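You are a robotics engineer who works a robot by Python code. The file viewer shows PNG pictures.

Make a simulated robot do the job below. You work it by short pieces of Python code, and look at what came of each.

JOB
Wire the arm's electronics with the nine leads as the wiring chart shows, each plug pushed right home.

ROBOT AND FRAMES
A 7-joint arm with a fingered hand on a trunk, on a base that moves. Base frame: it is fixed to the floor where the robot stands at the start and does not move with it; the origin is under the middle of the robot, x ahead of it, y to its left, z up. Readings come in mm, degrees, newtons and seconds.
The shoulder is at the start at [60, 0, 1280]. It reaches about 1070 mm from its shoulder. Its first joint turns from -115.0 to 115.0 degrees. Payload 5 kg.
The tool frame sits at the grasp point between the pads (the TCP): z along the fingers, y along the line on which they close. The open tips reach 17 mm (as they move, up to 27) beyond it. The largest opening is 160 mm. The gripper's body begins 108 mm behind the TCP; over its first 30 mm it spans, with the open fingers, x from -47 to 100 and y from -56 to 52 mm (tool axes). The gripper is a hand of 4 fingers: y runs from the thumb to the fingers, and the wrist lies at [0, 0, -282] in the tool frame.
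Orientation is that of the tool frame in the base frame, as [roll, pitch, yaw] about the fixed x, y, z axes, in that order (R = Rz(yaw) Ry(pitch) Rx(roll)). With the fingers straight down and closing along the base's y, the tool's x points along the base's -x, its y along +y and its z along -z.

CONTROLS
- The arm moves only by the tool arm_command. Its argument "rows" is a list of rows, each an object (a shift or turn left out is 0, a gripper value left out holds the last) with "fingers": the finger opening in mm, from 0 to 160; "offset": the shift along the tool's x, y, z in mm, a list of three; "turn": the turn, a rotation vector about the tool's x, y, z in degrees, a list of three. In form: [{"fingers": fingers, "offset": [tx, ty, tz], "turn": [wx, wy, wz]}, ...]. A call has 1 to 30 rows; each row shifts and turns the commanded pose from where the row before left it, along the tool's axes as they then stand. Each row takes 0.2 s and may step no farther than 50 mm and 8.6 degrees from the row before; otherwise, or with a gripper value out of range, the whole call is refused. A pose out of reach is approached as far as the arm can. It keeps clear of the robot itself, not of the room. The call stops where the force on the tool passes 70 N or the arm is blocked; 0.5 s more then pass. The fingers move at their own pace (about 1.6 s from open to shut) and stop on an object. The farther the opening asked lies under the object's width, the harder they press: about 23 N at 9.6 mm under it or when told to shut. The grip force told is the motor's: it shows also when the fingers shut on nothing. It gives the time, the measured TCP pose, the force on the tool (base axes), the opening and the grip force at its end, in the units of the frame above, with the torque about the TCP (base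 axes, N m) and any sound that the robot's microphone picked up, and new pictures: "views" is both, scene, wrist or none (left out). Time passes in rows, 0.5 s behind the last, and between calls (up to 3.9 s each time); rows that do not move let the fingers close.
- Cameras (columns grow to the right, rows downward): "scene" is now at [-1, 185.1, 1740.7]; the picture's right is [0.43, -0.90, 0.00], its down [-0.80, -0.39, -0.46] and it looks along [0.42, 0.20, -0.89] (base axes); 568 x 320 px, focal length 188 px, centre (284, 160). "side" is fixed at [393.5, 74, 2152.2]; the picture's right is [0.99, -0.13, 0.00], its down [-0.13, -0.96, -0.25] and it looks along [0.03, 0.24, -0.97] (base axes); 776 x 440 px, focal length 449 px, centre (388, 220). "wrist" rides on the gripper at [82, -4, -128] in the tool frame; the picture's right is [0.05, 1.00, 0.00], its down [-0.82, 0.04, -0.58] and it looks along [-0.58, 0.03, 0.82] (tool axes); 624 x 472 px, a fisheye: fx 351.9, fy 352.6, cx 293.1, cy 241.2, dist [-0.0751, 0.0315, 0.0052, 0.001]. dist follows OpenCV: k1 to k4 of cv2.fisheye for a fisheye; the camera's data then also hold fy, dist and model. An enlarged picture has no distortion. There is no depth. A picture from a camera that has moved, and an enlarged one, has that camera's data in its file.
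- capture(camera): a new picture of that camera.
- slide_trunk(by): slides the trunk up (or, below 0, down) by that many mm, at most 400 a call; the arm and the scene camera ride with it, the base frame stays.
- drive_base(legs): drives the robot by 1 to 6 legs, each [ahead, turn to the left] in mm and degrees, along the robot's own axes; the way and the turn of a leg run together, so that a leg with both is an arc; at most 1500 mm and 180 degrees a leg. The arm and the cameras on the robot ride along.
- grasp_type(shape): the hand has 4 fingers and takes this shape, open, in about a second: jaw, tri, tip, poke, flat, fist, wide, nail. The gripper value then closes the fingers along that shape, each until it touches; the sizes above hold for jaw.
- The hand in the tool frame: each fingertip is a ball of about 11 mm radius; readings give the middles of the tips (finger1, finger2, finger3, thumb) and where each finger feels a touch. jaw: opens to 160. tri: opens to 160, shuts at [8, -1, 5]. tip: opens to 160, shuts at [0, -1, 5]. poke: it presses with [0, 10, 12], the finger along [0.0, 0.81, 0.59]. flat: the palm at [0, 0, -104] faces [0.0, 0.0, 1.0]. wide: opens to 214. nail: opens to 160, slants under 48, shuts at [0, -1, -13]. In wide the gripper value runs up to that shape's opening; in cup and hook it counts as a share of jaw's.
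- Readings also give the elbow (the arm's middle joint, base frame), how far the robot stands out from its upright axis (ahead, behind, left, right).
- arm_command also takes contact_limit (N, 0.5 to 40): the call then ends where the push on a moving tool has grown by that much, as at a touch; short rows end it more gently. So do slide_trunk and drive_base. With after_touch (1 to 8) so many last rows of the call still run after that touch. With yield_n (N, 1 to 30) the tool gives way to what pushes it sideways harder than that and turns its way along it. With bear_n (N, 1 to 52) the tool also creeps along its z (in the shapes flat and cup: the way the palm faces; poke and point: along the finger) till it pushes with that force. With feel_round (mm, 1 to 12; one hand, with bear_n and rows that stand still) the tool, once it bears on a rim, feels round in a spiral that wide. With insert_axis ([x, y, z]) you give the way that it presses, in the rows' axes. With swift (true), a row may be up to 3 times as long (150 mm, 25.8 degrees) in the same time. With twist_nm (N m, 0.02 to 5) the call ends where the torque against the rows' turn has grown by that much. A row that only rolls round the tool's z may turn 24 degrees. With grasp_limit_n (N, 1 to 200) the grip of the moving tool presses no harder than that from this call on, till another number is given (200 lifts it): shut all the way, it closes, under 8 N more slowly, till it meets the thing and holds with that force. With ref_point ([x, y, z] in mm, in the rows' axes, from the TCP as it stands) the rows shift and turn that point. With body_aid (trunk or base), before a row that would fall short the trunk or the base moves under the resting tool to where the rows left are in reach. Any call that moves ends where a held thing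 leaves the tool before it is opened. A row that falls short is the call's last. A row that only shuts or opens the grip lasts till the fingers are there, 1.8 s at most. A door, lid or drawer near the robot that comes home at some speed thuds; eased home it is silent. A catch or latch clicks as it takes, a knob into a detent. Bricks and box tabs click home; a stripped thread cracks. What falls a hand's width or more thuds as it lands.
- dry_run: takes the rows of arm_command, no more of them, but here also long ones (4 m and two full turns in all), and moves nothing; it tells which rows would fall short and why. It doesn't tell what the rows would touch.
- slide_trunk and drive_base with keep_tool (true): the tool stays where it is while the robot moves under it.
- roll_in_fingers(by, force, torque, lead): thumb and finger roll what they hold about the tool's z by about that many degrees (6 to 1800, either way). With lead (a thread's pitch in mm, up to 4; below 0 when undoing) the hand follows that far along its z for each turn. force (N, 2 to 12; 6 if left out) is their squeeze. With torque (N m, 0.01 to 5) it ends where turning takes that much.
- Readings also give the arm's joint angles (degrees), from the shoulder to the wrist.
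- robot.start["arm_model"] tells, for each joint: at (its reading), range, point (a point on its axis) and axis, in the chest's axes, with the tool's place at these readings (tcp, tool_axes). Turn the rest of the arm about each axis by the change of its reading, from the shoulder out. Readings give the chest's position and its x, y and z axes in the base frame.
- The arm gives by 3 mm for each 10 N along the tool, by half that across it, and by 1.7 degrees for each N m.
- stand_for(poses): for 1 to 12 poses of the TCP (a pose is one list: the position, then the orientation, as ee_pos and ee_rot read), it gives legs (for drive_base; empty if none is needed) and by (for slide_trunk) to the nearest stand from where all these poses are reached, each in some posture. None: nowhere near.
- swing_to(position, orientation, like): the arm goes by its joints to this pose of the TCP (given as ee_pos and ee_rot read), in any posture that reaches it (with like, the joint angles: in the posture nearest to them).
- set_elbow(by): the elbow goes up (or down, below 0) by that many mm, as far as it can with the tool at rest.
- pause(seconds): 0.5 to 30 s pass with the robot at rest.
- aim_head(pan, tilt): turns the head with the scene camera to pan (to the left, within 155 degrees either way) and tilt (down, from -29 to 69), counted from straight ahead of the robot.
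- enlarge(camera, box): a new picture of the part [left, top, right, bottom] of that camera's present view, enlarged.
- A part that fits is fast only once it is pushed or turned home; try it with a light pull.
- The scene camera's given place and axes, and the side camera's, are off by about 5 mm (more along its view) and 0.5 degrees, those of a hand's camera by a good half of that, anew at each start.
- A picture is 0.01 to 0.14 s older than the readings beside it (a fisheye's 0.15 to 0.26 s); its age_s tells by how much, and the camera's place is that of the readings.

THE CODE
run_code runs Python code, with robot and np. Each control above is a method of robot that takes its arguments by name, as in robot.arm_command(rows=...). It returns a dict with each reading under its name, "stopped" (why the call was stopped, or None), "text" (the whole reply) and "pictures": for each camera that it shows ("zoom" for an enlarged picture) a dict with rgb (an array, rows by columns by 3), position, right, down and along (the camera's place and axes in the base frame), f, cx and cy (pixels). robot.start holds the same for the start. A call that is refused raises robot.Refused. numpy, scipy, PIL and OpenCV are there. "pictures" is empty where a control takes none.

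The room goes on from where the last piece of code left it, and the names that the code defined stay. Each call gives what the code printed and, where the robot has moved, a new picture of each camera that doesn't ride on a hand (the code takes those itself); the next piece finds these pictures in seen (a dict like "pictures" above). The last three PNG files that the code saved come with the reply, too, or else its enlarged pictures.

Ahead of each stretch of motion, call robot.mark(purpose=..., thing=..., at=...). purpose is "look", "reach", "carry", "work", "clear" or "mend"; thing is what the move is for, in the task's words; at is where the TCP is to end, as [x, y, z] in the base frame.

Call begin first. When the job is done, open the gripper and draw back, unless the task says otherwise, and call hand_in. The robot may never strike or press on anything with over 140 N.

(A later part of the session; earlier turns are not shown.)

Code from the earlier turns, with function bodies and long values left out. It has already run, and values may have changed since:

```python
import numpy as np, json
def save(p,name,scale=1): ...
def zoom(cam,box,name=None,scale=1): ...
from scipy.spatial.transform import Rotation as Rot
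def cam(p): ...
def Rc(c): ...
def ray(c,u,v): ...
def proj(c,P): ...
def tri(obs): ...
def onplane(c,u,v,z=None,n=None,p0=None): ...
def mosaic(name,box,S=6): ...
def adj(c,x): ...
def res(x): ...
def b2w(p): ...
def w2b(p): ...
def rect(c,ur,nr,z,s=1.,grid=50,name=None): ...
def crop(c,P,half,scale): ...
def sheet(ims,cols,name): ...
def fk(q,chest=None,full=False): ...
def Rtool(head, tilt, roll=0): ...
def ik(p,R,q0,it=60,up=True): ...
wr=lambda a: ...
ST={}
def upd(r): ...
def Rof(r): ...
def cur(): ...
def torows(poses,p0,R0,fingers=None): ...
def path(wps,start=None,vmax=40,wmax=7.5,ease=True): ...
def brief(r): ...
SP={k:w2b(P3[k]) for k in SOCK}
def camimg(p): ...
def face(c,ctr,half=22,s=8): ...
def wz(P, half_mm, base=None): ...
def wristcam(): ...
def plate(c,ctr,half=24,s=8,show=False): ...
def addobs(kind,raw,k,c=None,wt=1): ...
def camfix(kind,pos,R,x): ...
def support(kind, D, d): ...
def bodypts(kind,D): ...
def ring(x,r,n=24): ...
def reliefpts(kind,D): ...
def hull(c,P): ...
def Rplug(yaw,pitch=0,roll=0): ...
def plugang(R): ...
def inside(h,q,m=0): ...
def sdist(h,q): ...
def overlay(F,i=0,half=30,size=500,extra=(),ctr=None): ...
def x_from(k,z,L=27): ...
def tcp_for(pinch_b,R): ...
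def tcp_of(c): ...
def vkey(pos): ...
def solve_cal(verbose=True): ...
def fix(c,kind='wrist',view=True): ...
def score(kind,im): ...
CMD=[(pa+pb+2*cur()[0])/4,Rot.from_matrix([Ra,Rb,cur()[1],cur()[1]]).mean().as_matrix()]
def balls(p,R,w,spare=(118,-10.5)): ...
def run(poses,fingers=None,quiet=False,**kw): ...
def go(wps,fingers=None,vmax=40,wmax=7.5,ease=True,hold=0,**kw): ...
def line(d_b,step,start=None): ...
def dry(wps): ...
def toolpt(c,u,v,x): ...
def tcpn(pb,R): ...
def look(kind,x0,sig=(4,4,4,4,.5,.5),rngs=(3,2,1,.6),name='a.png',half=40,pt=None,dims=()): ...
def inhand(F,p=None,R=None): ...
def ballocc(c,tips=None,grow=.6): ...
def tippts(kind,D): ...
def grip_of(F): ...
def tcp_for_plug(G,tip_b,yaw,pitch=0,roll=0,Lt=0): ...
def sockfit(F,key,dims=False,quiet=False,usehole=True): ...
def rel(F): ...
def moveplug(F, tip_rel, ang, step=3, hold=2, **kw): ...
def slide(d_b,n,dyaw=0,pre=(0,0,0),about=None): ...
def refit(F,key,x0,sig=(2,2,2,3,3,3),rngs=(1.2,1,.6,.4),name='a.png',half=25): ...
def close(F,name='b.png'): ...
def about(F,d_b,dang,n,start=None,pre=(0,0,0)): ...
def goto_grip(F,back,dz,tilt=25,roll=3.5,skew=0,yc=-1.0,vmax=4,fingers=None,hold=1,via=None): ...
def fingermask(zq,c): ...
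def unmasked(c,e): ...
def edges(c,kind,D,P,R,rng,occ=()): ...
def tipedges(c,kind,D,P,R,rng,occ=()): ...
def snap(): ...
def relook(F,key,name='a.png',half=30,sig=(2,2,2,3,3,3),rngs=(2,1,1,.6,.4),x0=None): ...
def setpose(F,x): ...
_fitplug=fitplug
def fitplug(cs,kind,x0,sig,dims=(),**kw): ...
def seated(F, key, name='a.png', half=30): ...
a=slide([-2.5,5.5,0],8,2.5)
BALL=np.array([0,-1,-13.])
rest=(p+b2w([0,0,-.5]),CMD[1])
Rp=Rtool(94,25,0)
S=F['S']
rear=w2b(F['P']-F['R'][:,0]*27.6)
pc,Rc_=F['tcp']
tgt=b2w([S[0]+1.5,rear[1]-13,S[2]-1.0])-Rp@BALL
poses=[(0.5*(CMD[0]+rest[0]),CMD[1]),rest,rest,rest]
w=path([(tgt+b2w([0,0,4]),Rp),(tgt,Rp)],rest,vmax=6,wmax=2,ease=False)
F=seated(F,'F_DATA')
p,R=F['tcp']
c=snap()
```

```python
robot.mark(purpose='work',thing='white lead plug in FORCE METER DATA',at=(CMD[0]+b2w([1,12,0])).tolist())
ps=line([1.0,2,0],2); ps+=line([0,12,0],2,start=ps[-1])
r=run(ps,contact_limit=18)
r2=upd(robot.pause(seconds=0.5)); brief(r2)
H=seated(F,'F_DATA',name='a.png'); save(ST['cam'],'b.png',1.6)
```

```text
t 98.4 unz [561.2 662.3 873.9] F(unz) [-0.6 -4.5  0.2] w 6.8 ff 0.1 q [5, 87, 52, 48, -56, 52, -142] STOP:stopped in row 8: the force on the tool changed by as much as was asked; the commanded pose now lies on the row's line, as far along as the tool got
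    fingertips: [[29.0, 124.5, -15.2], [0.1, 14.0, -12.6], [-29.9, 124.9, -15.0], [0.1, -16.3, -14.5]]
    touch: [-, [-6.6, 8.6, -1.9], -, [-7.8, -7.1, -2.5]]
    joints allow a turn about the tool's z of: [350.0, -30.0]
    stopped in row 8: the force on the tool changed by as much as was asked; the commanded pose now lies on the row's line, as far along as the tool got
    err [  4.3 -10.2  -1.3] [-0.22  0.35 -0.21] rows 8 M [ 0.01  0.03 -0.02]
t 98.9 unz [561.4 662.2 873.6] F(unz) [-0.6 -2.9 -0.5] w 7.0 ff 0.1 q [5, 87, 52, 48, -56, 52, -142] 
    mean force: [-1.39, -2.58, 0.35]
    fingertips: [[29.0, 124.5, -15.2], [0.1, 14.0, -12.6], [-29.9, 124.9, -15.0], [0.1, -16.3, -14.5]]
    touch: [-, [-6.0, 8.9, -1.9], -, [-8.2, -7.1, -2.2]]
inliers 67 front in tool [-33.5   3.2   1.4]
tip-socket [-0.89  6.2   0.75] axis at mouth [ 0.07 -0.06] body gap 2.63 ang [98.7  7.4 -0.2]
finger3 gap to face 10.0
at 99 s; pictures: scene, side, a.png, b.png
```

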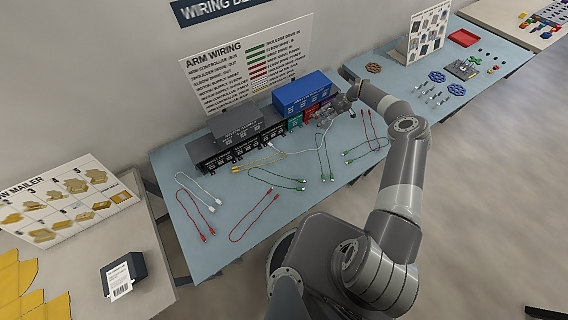

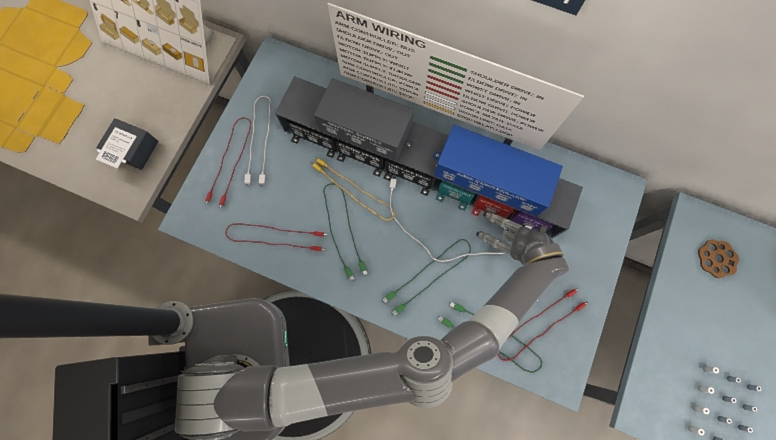

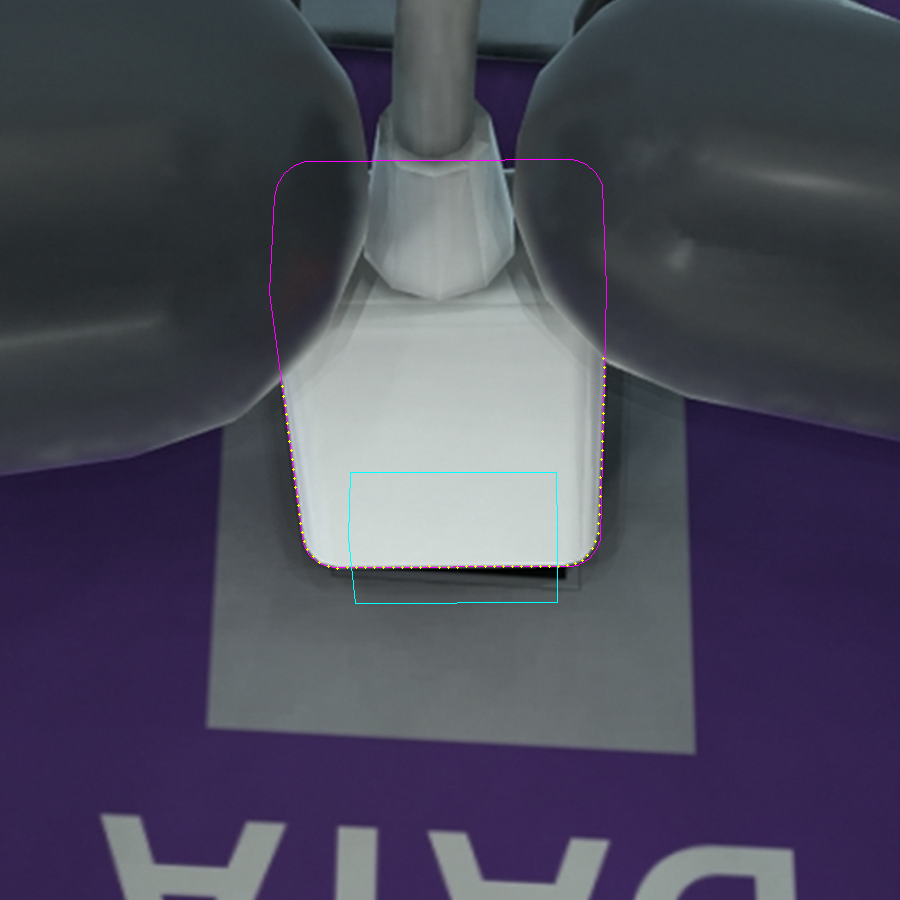

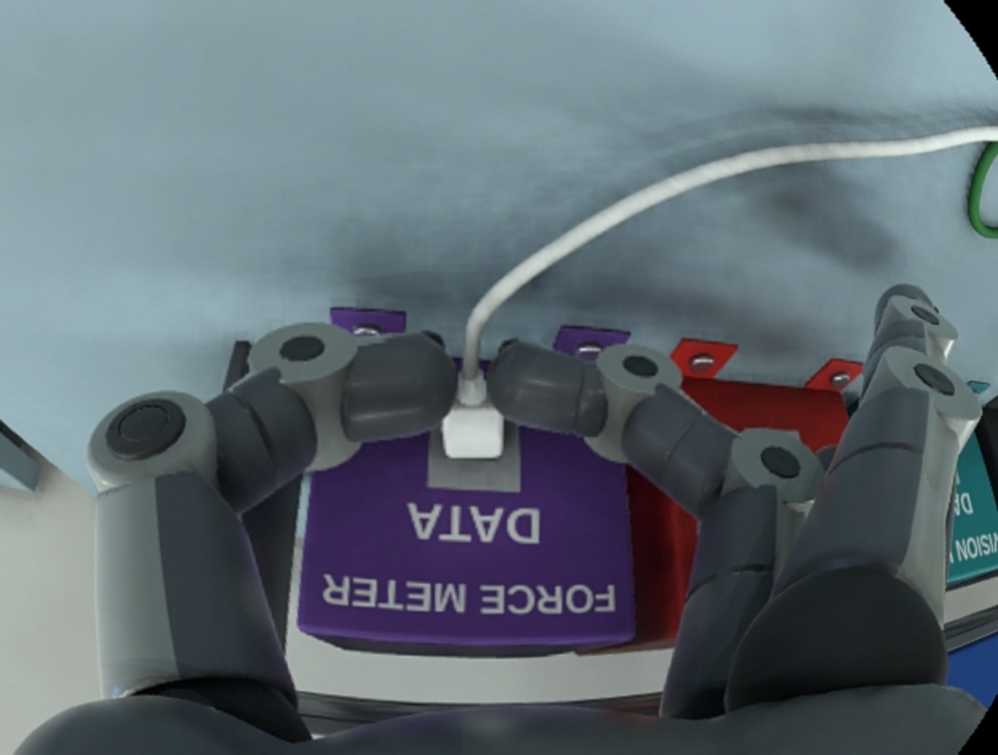

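```python
LOG=[]
_upd=upd
def upd(r):
    LOG.append({k:v for k,v in r.items() if k not in('pictures','text','arm_model')}); return _upd(r)
F=H; F['held']=False
robot.mark(purpose='mend',thing='white lead plug in FORCE METER DATA',at=(CMD[0]+b2w([-4,0,7])).tolist())
ps=line([-4,-0.3,6.5],2); ps+=[ps[-1]]*2
r=run(ps)
H=seated(F,'F_DATA',name='a.png'); save(ST['cam'],'b.png',1.6)
```

```text
t 100.2 unz [558.3 662.3 880.8] F(unz) [ 0.8 -3.3 -1.1] w 7.0 ff 0.1 q [6, 85, 51, 50, -57, 51, -140] 
    mean force: [-1.24, -4.79, -0.4]
    fingertips: [[29.0, 124.5, -15.2], [-0.4, 13.7, -10.5], [-29.9, 124.9, -15.0], [-0.6, -17.9, -13.7]]
    touch: [-, -, -, [-7.2, -7.4, -1.4]]
    joints allow a turn about the tool's z of: [350.0, -30.0]
    err [1.1 0.3 0.4] [ 0.01 -0.18 -0.28] rows 6 M [ 0.01 -0.02 -0.07]
inliers 58 front in tool [-32.3   0.7   8. ]
tip-socket [-0.75  7.26 -0.27] axis at mouth [ 0.07 -0.04] body gap 1.68 ang [96.4 -1.8  0.1]
finger3 gap to face 10.4
at 100 s; pictures: scene, side, a.png, b.png
```

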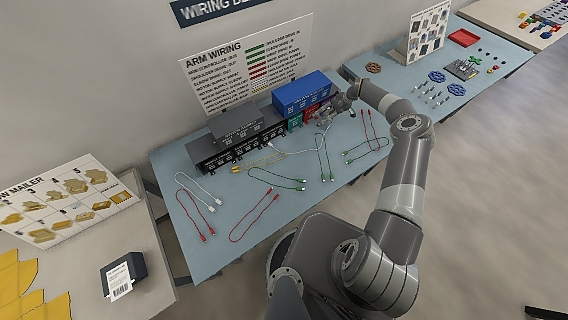

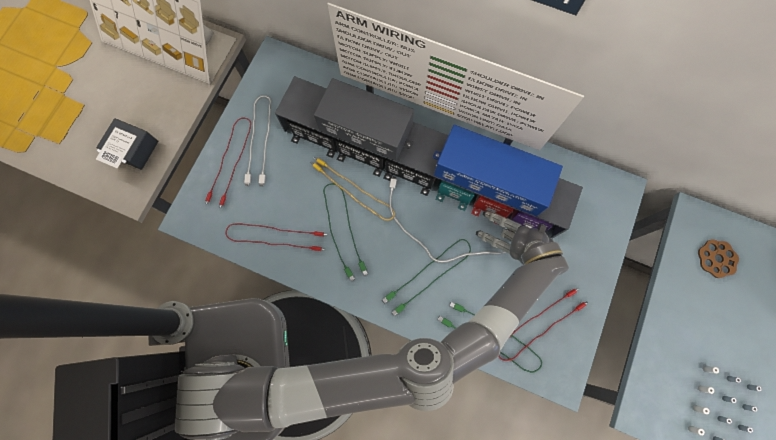

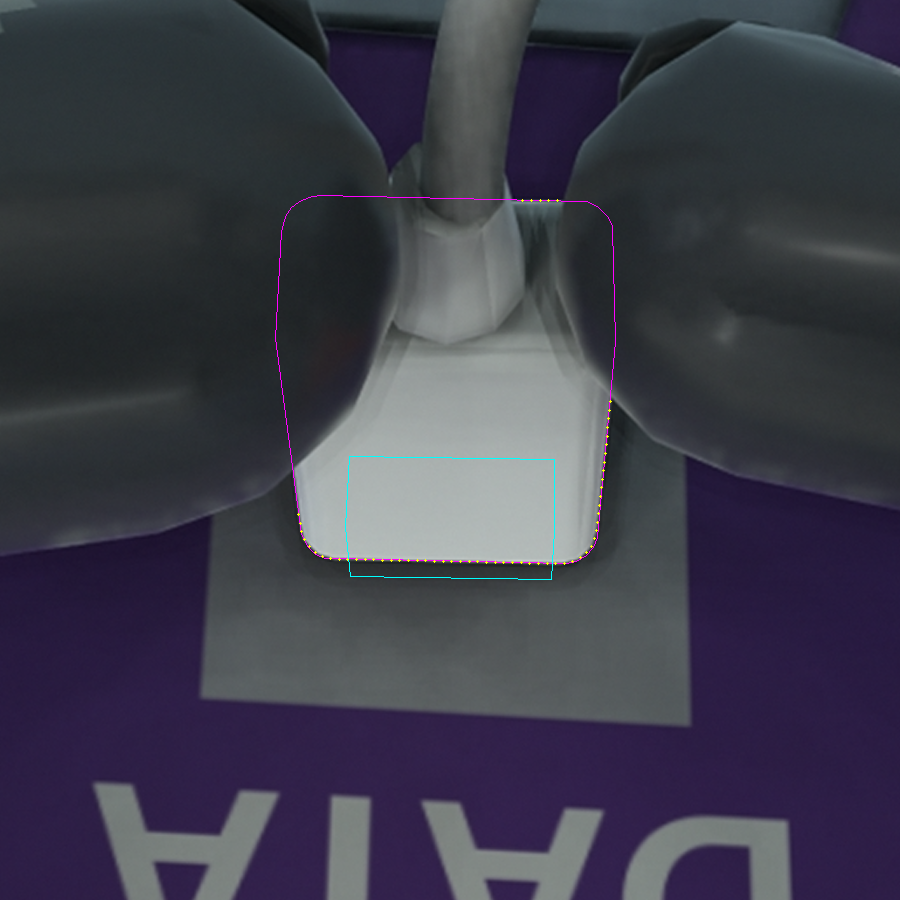

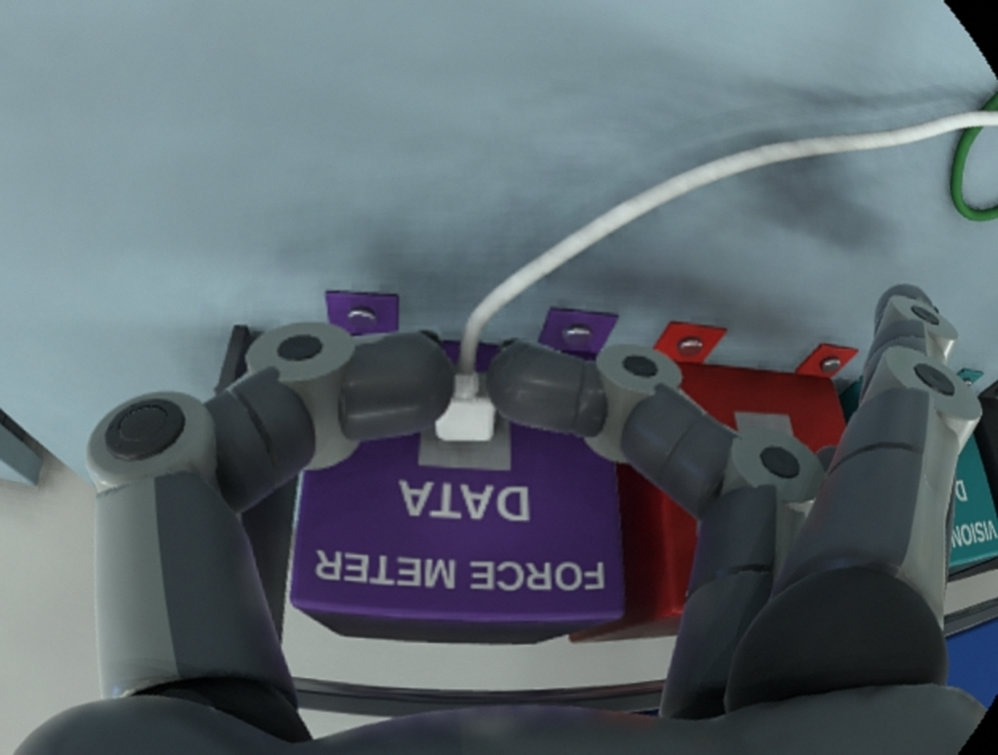

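```python
F=H; F['held']=False
robot.mark(purpose='work',thing='white lead plug in FORCE METER DATA',at=(CMD[0]+b2w([-3,3,0])).tolist())
ps=line([-2.5,-0.3,0],1.3); ps+=line([-3,10,0.5],1.5,start=ps[-1])
r=run(ps,fingers=3,contact_limit=18)
H=seated(F,'F_DATA',name='a.png'); save(ST['cam'],'b.png',1.6)
```

```text
t 102.5 unz [555.9 663.5 879.5] F(unz) [  2.8 -20.    0.4] w 0.0 ff 23.4 q [5, 85, 51, 50, -56, 51, -139] 
    fingertips: [[29.9, 97.5, 3.7], [-0.5, 9.9, -11.4], [-30.2, 96.7, 3.1], [-0.4, -12.8, -14.0]]
    touch: [-, [-4.7, 2.8, -3.1], -, [-6.5, -6.3, -2.8]]
    joints allow a turn about the tool's z of: [350.0, -30.0]
    heard: snap
    err [ 4.1 -8.2 -1.4] [-0.19 -0.19 -0.58] rows 9 M [ 0.11 -0.03 -0.17]
inliers 48 front in tool [-32.6  -1.2   7.9]
tip-socket [-0.24  8.97 -0.34] axis at mouth [-0.08  0.01] body gap 0.02 ang [91.  -2.2  0.4]
finger3 gap to face -1.1
at 102 s; pictures: scene, side, a.png, b.png
```

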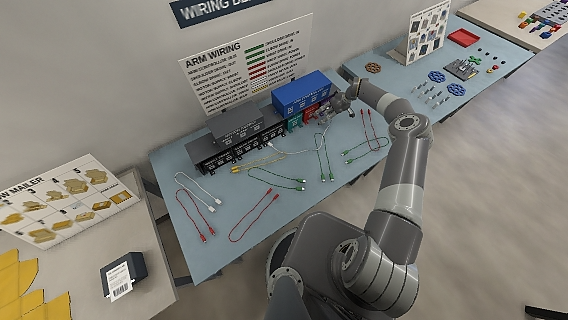

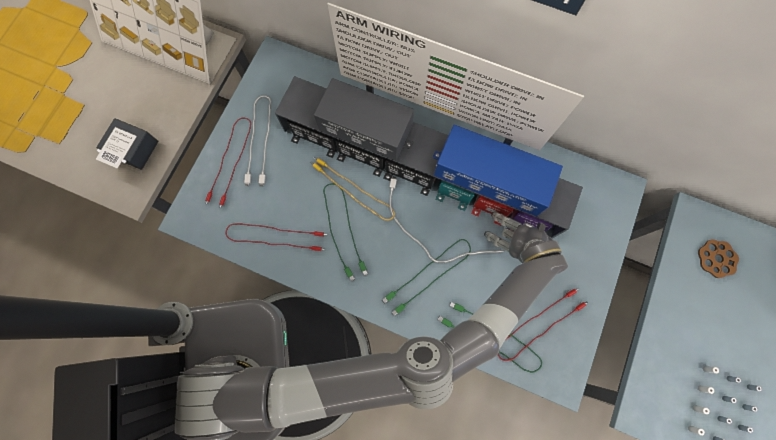

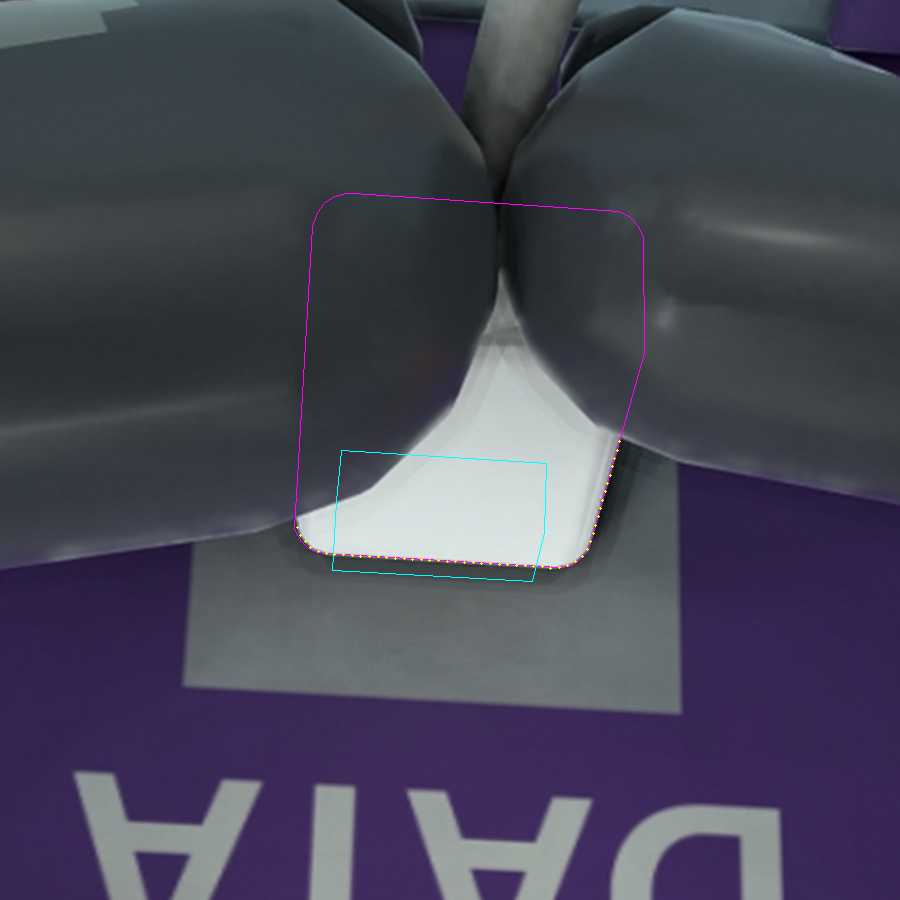

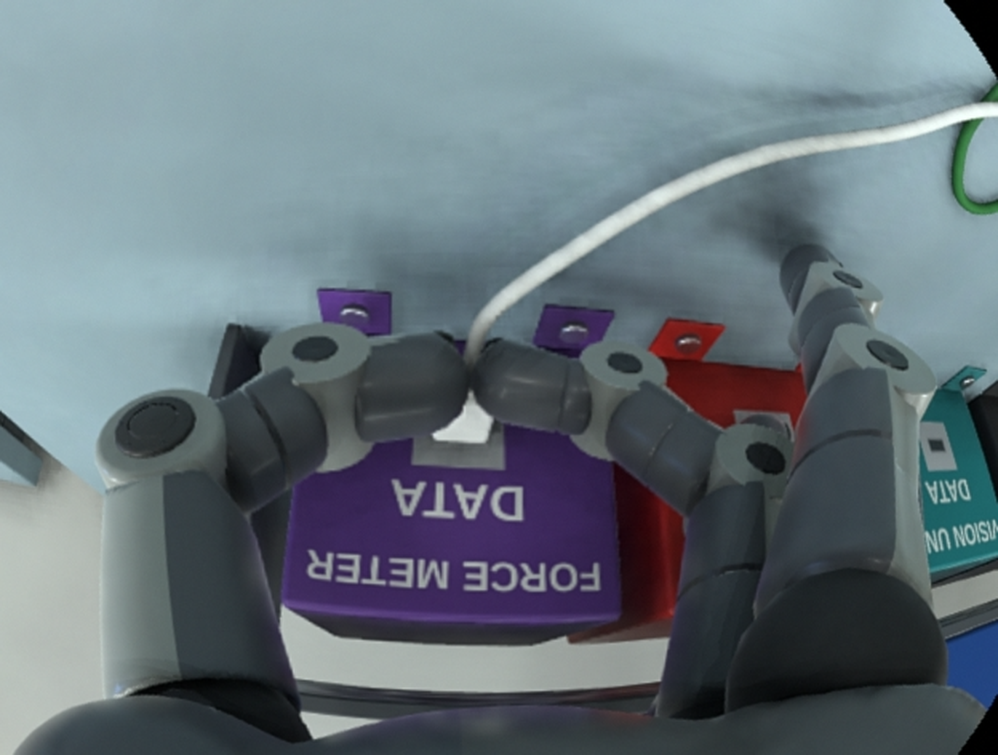

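```python
F=H; F['held']=False
COMP=[dict(q=ST['joint angles'],F=np.array(ST['contact_force']),M=np.array(ST['moment']),e=cur()[0]-CMD[0],er=Rot.from_matrix(cur()[1]@CMD[1].T).as_rotvec())]
cN0=ST['cam']
p,R=cur()
robot.mark(purpose='work',thing='light pull on white lead plug in FORCE METER DATA',at=(p+b2w([0,-2,0])).tolist())
d=w2b(p-CMD[0])+np.array([1.0,-6,0]); ps=line(d,4); ps+=[ps[-1]]*2
r=run(ps)
H=seated(F,'F_DATA',name='a.png')
```

```text
t 103.7 unz [555.  661.5 879.5] F(unz) [ 0.8  5.6 -0.7] w 0.0 ff 22.4 q [6, 85, 51, 51, -56, 50, -140] 
    mean force: [2.72, 4.72, -0.05]
    fingertips: [[29.9, 97.5, 3.7], [-0.6, 9.2, -11.6], [-30.1, 95.2, 4.5], [0.0, -11.7, -13.4]]
    touch: [-, [-3.9, 1.9, -4.2], -, [-5.9, -3.7, -2.8]]
    joints allow a turn about the tool's z of: [360.0, -30.0]
    err [-1.9  4.   0. ] [ 0.01 -0.09 -0.04] rows 6 M [-0.05  0.01 -0.08]
inliers 50 front in tool [-34.   -2.    7.6]
tip-socket [-0.26  9.08 -0.18] axis at mouth [-0.08 -0.01] body gap -0.09 ang [91.2 -1.1  0.7]
finger3 gap to face 0.4
at 104 s; pictures: scene, side, a.png
```

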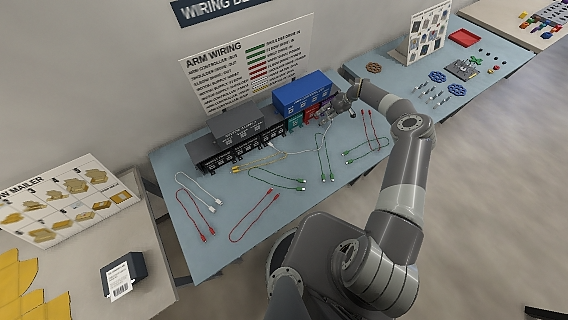

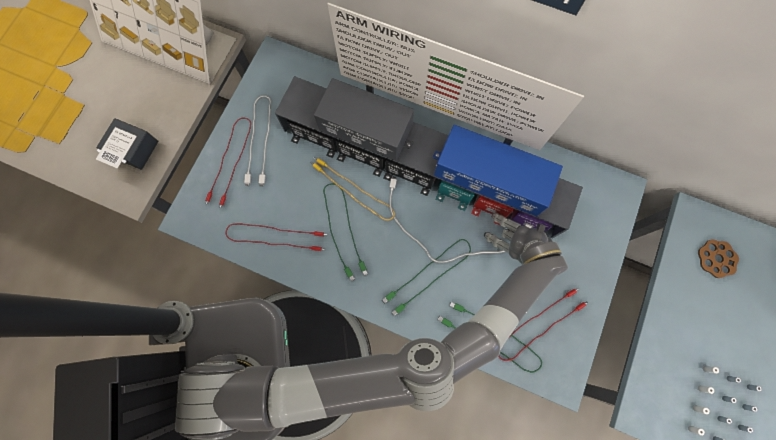

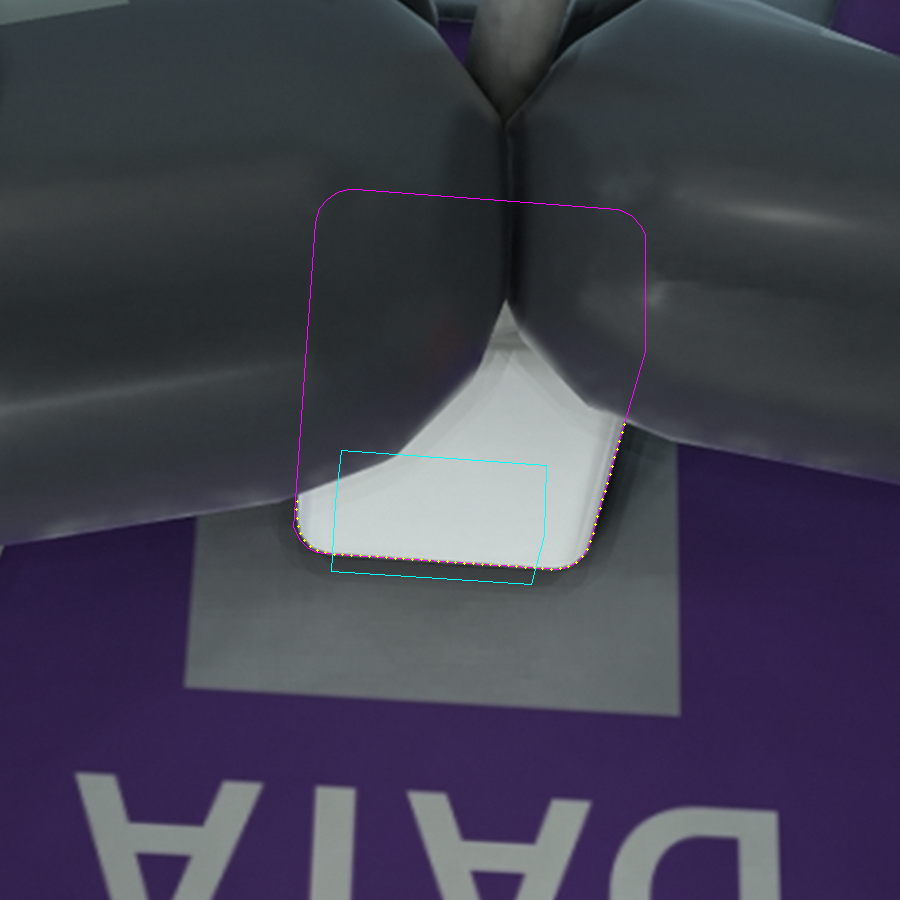

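```python
import time; t0=time.time()
MS=mosaic('side',[150,70,640,410],S=4); fM=fix(MS,'side'); print(time.time()-t0)
rect(fM,(-450,300),(260,800),857,1.8,50,'a.png'); rect(fM,(100,850),(260,800),857,1.8,50,'b.png')
```

```text
14.871056079864502
at 104 s; pictures: a.png, b.png
```

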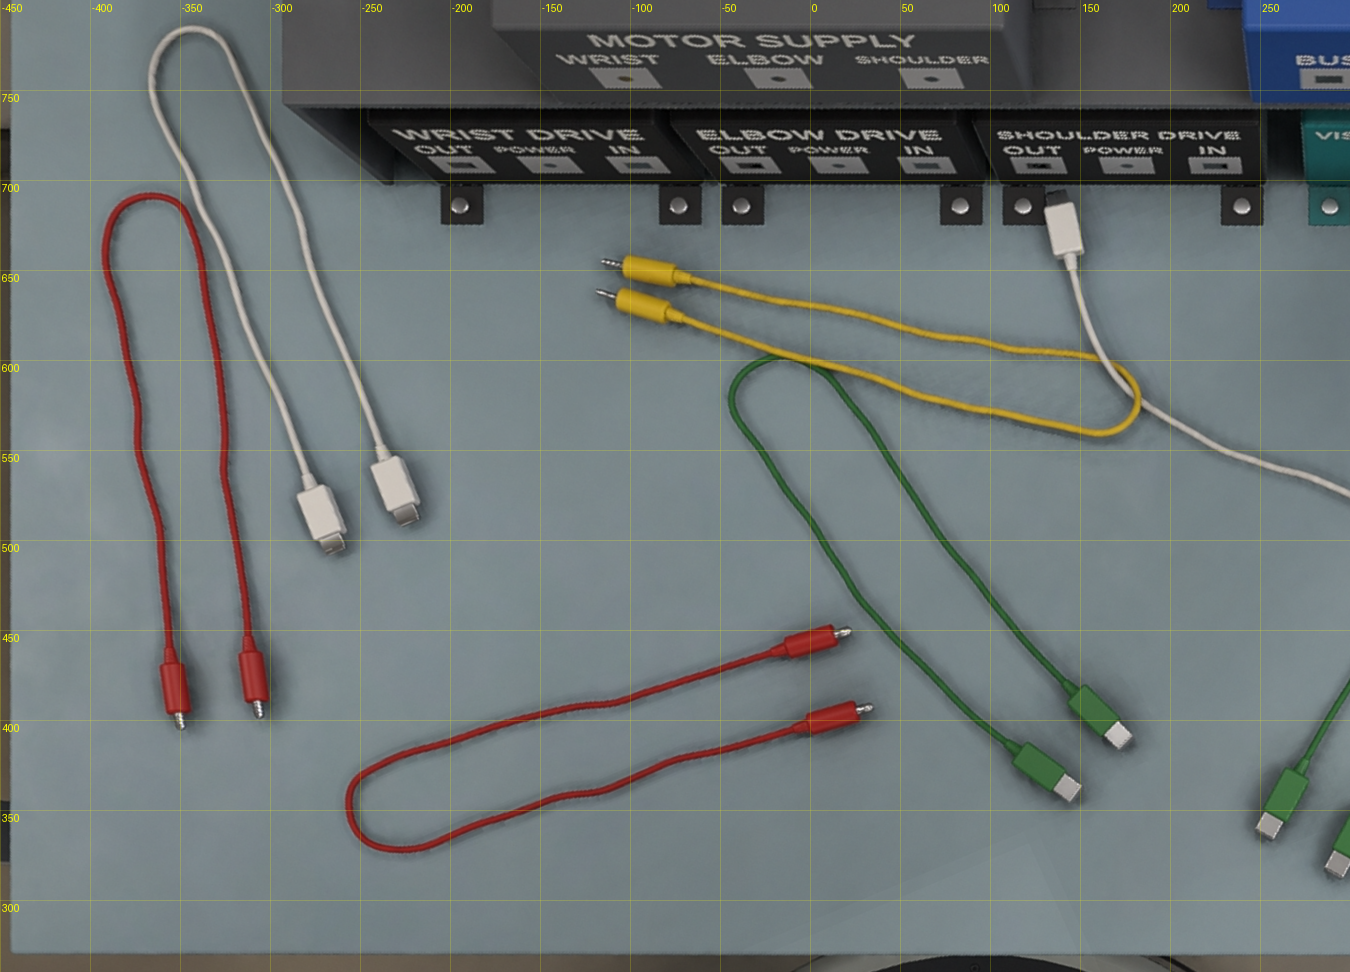

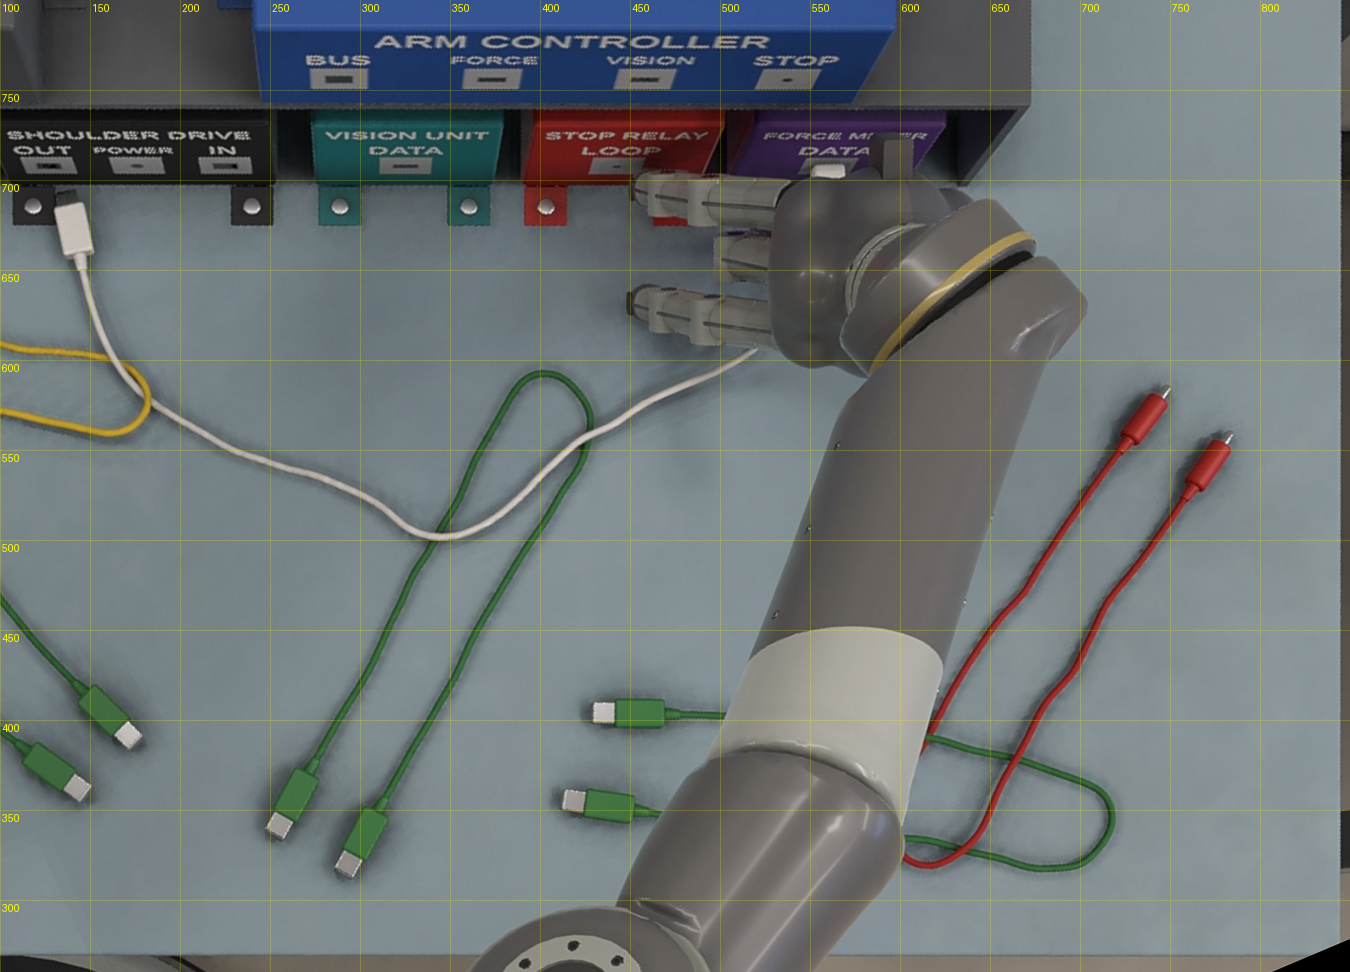

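```python
ims=[]
for ctr in [(165,610),(0,600),(640,350),(-90,640)]:
    x,y=proj(fix(cam(seen['side']),'side'),b2w([ctr[0],ctr[1],855])); z=camimg(zoom('side',[x-30,y-30,x+30,y+30])); ims.append(rect(fix(z,'side'),(ctr[0]-60,ctr[0]+60),(ctr[1]-60,ctr[1]+60),855,5,0))
sheet(ims,2,'a.png')
c=ST['cam']; z=camimg(zoom('wrist',[20,120,620,470])); save(z,'b.png',2.0); print(z['rgb'].shape)
zs=z
```

```text
(624, 624, 3)
at 104 s; pictures: a.png, b.png
```

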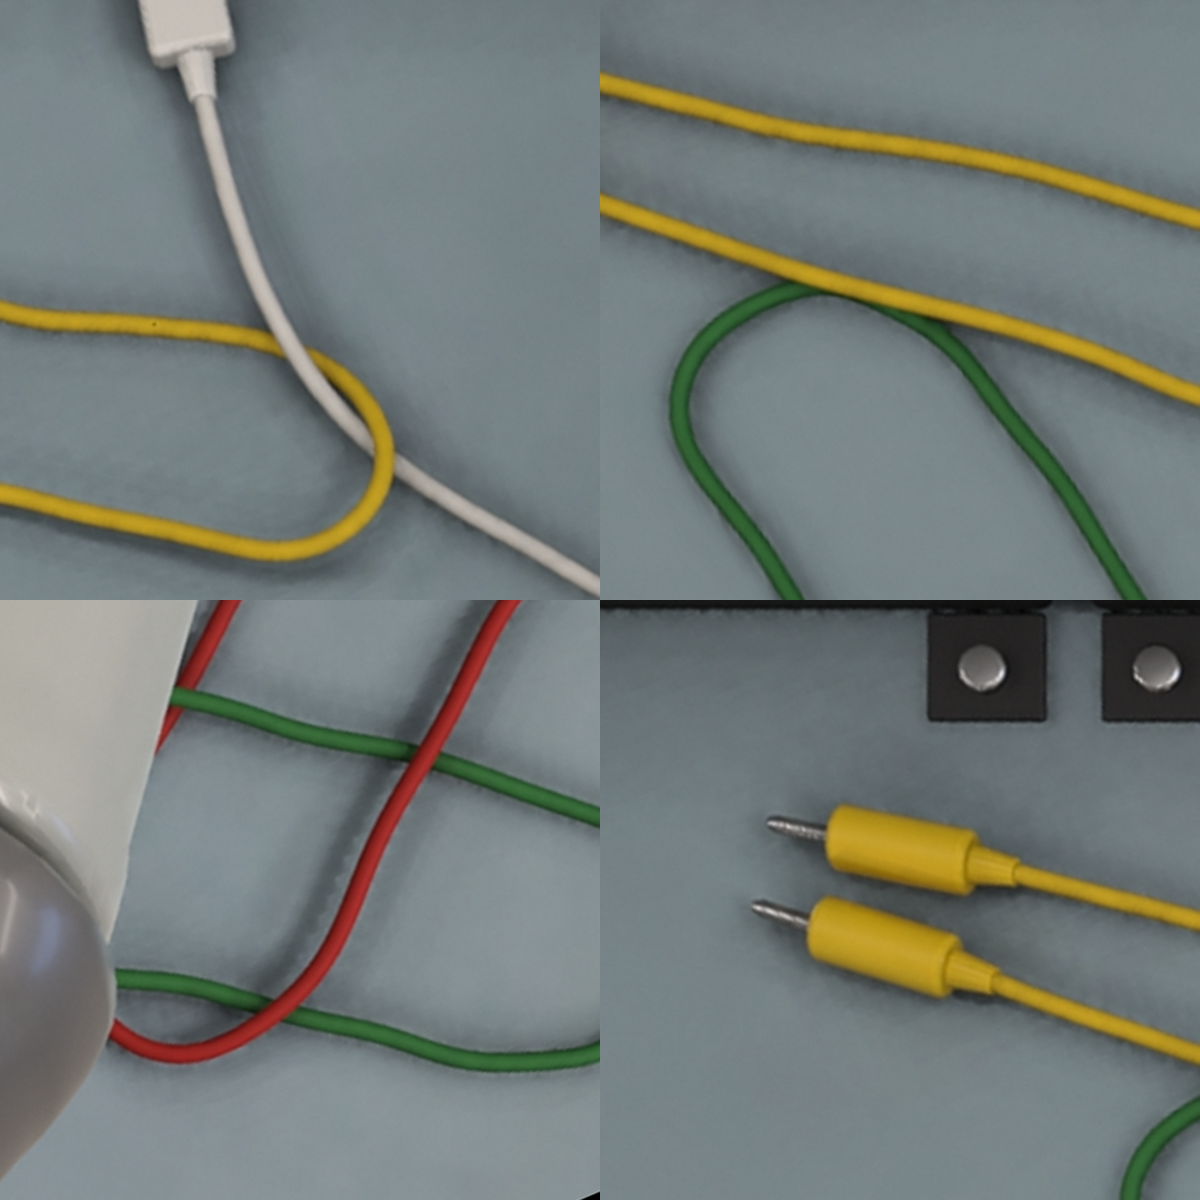

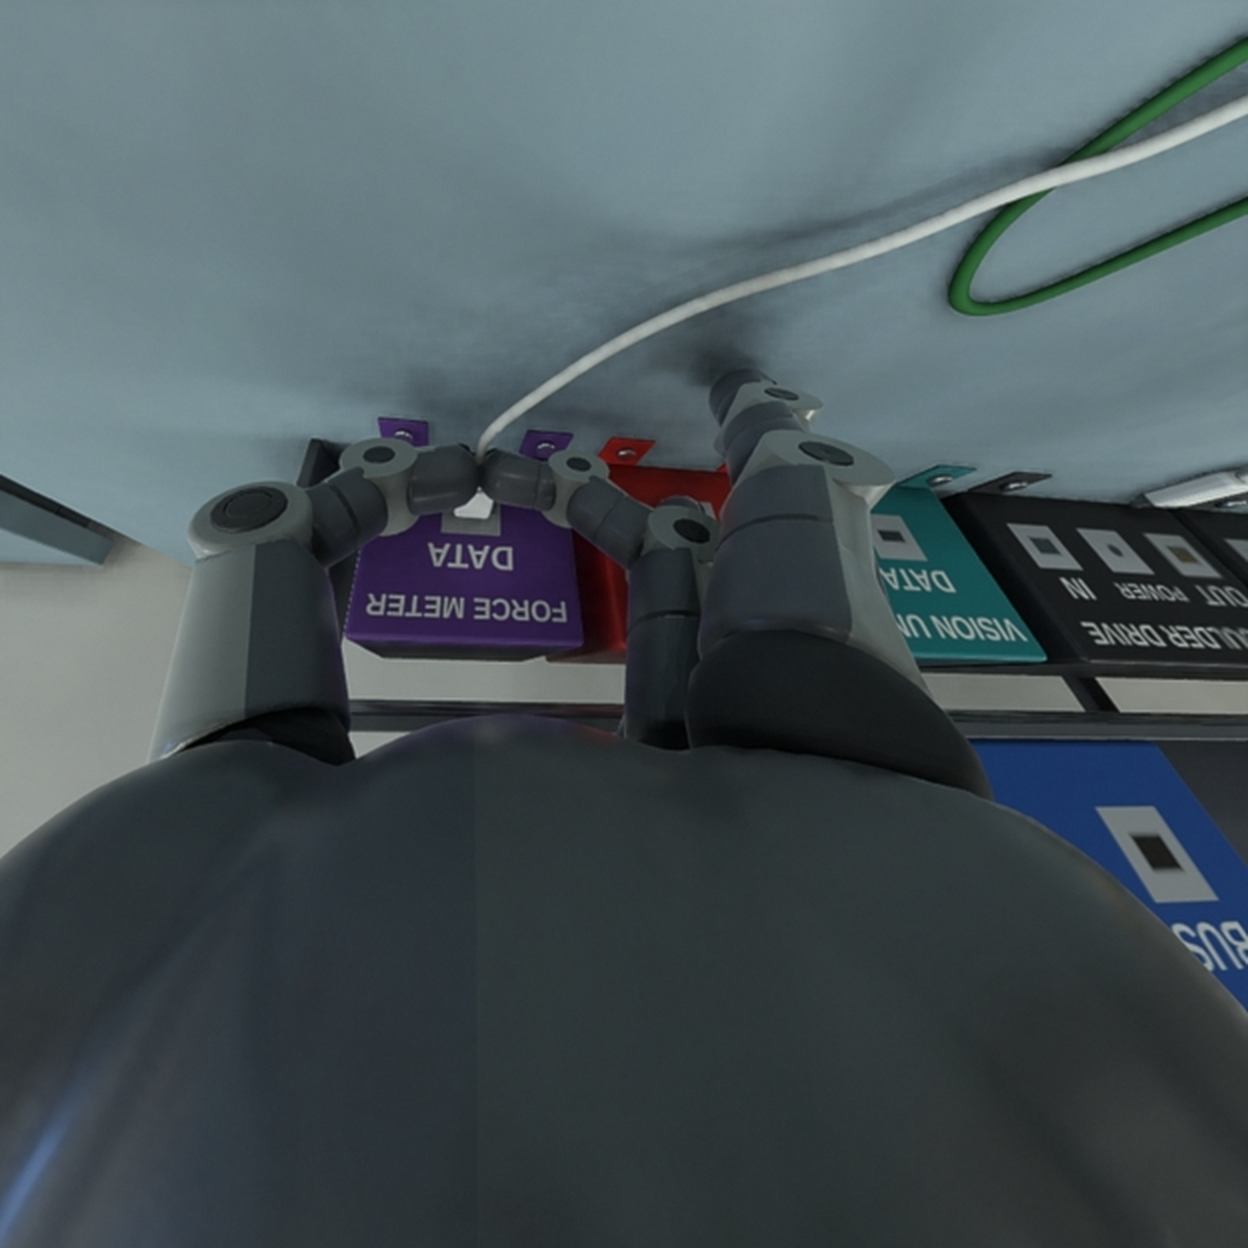

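```python
p,R=tcp_of(ST['cam']); zq=fix(zs,view=False)
def tp(u,v,x): q=onplane(zq,u/2,v/2,n=R[:,0],p0=p+R[:,0]*x); return (R.T@(q-p)).round(1)
for nm,(u,v),xs in [('th dist',(378,455),(11,14)),('th dist top',(378,437),(11,)),('th dist l',(340,458),(11,)),('th dist r',(416,455),(11,)),('f2 dist',(577,463),(10,13)),('f2 l',(550,461),(11,)),('f2 r',(608,468),(11,)),('th mid',(245,510),(13,16)),('f2 mid',(690,530),(11,13)),('f1 dist',(782,394),(41,)),('f1 mid',(826,452),(42,)),('th nail',(465,444),(6,)),('f nail',(497,450),(6,))]:
    print(nm,[tp(u,v,x).tolist() for x in xs])
print(ST['fingertips']); print(robot.start['arm_model']); print(ST['chest position'],ST['trunk travel left (down, up)'],ST['elbow'],ST['stands out'],ST['robot x, y, heading'])
```

```text
th dist [[11.0, -36.3, -18.5], [14.0, -34.8, -23.3]]
th dist top [[11.0, -39.2, -5.6]]
th dist l [[11.0, -48.6, -21.5]]
th dist r [[11.0, -23.1, -17.4]]
f2 dist [[10.0, 35.2, -16.5], [13.0, 33.5, -21.3]]
f2 l [[11.0, 25.0, -17.5]]
f2 r [[11.0, 45.1, -20.5]]
th mid [[13.0, -63.9, -52.4], [16.0, -61.2, -55.8]]
f2 mid [[11.0, 59.7, -51.3], [13.0, 57.8, -53.6]]
f1 dist [[41.0, 91.5, -20.9]]
f1 mid [[42.0, 74.3, -58.6]]
th nail [[6.0, -6.1, 0.7]]
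f nail [[6.0, 6.8, -3.0]]
[[29.9, 97.5, 3.7], [-0.6, 9.2, -11.6], [-30.1, 95.2, 4.5], [0.0, -11.7, -13.4]]
{'at': [-19.85, 7.25, -36.36, 97.0, -23.04, 92.17, -134.7], 'range': [[-112.0, 112.0], [-18.0, 155.0], [-147.0, 147.0], [2.0, 147.0], [-164.0, 164.0], [-164.0, 164.0], [-172.0, 172.0]], 'point': [[60.0, -0.1, -99.9], [60.0, -0.1, 0.1], [73.7, 4.9, 115.2], [143.5, 5.2, 379.8], [269.9, -30.9, 390.4], [518.9, -108.3, 331.1], [518.9, -108.3, 261.1]], 'axis': [[0.0, 0.0001, -1.0], [-0.3396, 0.9406, 0.0], [0.1187, 0.0428, 0.992], [0.2796, 0.9572, -0.0748], [0.9312, -0.2893, -0.2218], [0.6093, 0.6155, -0.5], [0.0001, 0.0002, -1.0]], 'slides': [False, False, False, False, False, False, False], 'tcp': [518.9, -108.2, 49.4], 'tool_axes': [[-1.0, 0.0002, -0.0001], [0.0002, 1.0, 0.0002], [0.0001, 0.0002, -1.0]]}
[0.1, 0.7, 1279.0] [-888.0, 102.0] [448.5, -10.5, 1289.5] [888.0, 302.0, 369.0, 345.0] [0.6, 1.7, 0.0]
at 104 s; pictures: none, as the robot has not moved
```

```python
def Tp(u,n,z,head,tilt=25,roll=0): return (b2w([u,n,z]),Rtool(head,tilt,roll))
r=dry([Tp(550,630,910,94),Tp(300,560,960,110),Tp(-40,600,900,150),Tp(-55,618,854,162)])
print({k:v for k,v in r.items() if k not in('text','arm_model','pictures')}.keys())
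q=np.array(ST['joint angles'])
def ikpath(wps,q,start=None,show=True):
    ps=path(wps,start or tuple(CMD),40,7,False); out=[]
    for p,R in ps: q,e=ik(p,R,q,it=14); out.append(q)
    out=np.array(out)
    if show: print('end',q.round().tolist(),'e %.3f'%e,'| q5',out[:,4].min().round(),out[:,4].max().round(),'q6',out[:,5].min().round(),out[:,5].max().round(),'q7',out[:,6].min().round(),out[:,6].max().round(),'maxstep',np.abs(np.diff(out,axis=0)).max().round() if len(out)>1 else 0)
    return q
ikpath([Tp(550,630,910,94),Tp(300,560,960,110),Tp(-40,600,900,150),Tp(-55,618,854,162)],q)
for k in SP:
    print(k,end=' '); ikpath([Tp(550,600,920,94),Tp(SP[k][0],660,SP[k][2]-4,94)],q)
```

```text
every row is in reach

dict_keys(['stopped', 'every row is in reach', 'fingertips at the last pose, as now bent (base frame)'])
end [-58.0, 58.0, 0.0, 97.0, 48.0, 33.0, -222.0] e 0.000 | q5 -32.0 61.0 q6 20.0 42.0 q7 -222.0 -146.0 maxstep 18.0
W_OUT end [-99.0, 58.0, -21.0, 97.0, 54.0, 9.0, -119.0] e 0.000 | q5 -32.0 61.0 q6 -9.0 42.0 q7 -167.0 -119.0 maxstep 18.0
W_PWR end [-89.0, 55.0, -14.0, 101.0, 60.0, 4.0, -131.0] e 0.000 | q5 -32.0 60.0 q6 -8.0 42.0 q7 -165.0 -131.0 maxstep 18.0
W_IN end [-77.0, 53.0, -5.0, 103.0, 58.0, -2.0, -136.0] e 0.000 | q5 -32.0 58.0 q6 -8.0 42.0 q7 -166.0 -136.0 maxstep 18.0
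E_OUT end [-64.0, 52.0, 3.0, 106.0, 54.0, -5.0, -139.0] e 0.000 | q5 -32.0 54.0 q6 -7.0 42.0 q7 -167.0 -139.0 maxstep 18.0
E_PWR end [-55.0, 52.0, 8.0, 106.0, 52.0, -6.0, -144.0] e 0.000 | q5 -32.0 52.0 q6 -6.0 42.0 q7 -167.0 -144.0 maxstep 18.0
E_IN end [-48.0, 52.0, 10.0, 106.0, 49.0, -5.0, -148.0] e 0.000 | q5 -32.0 49.0 q6 -5.0 42.0 q7 -165.0 -146.0 maxstep 18.0
S_OUT end [-40.0, 53.0, 12.0, 105.0, 50.0, -3.0, -157.0] e 0.000 | q5 -32.0 50.0 q6 -3.0 42.0 q7 -166.0 -146.0 maxstep 18.0
S_PWR end [-35.0, 54.0, 11.0, 103.0, 49.0, 1.0, -163.0] e 0.000 | q5 -32.0 49.0 q6 1.0 42.0 q7 -167.0 -146.0 maxstep 18.0
S_IN end [-32.0, 55.0, 9.0, 100.0, 47.0, 5.0, -166.0] e 0.000 | q5 -32.0 47.0 q6 5.0 42.0 q7 -167.0 -147.0 maxstep 18.0
V_DATA end [-24.0, 58.0, 8.0, 92.0, 32.0, 14.0, -163.0] e 0.000 | q5 -32.0 32.0 q6 14.0 42.0 q7 -164.0 -146.0 maxstep 18.0
LOOP end [-16.0, 64.0, 8.0, 77.0, 19.0, 27.0, -164.0] e 0.000 | q5 -32.0 19.0 q6 27.0 42.0 q7 -164.0 -147.0 maxstep 18.0
F_DATA end [-9.0, 75.0, 12.0, 52.0, 2.0, 44.0, -164.0] e 0.000 | q5 -32.0 2.0 q6 38.0 44.0 q7 -164.0 -146.0 maxstep 18.0
M_W end [-84.0, 38.0, -17.0, 108.0, 31.0, 13.0, -116.0] e 0.000 | q5 -32.0 41.0 q6 10.0 42.0 q7 -165.0 -116.0 maxstep 18.0
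M_E end [-71.0, 37.0, -11.0, 110.0, 34.0, 12.0, -128.0] e 0.000 | q5 -32.0 39.0 q6 12.0 42.0 q7 -164.0 -128.0 maxstep 18.0
M_S end [-58.0, 37.0, -5.0, 110.0, 35.0, 13.0, -138.0] e 0.000 | q5 -32.0 36.0 q6 13.0 42.0 q7 -164.0 -138.0 maxstep 18.0
BUS end [-33.0, 42.0, 1.0, 99.0, 28.0, 24.0, -156.0] e 0.000 | q5 -32.0 28.0 q6 24.0 42.0 q7 -165.0 -147.0 maxstep 18.0
FORCE end [-25.0, 46.0, 3.0, 91.0, 22.0, 30.0, -159.0] e 0.000 | q5 -32.0 22.0 q6 30.0 42.0 q7 -164.0 -147.0 maxstep 18.0
VISION end [-18.0, 51.0, 6.0, 81.0, 14.0, 37.0, -161.0] e 0.000 | q5 -32.0 14.0 q6 36.0 41.0 q7 -162.0 -146.0 maxstep 18.0
STOP end [-13.0, 57.0, 7.0, 68.0, 8.0, 46.0, -163.0] e 0.000 | q5 -32.0 8.0 q6 38.0 46.0 q7 -163.0 -146.0 maxstep 18.0
at 104 s; pictures: scene, side
```

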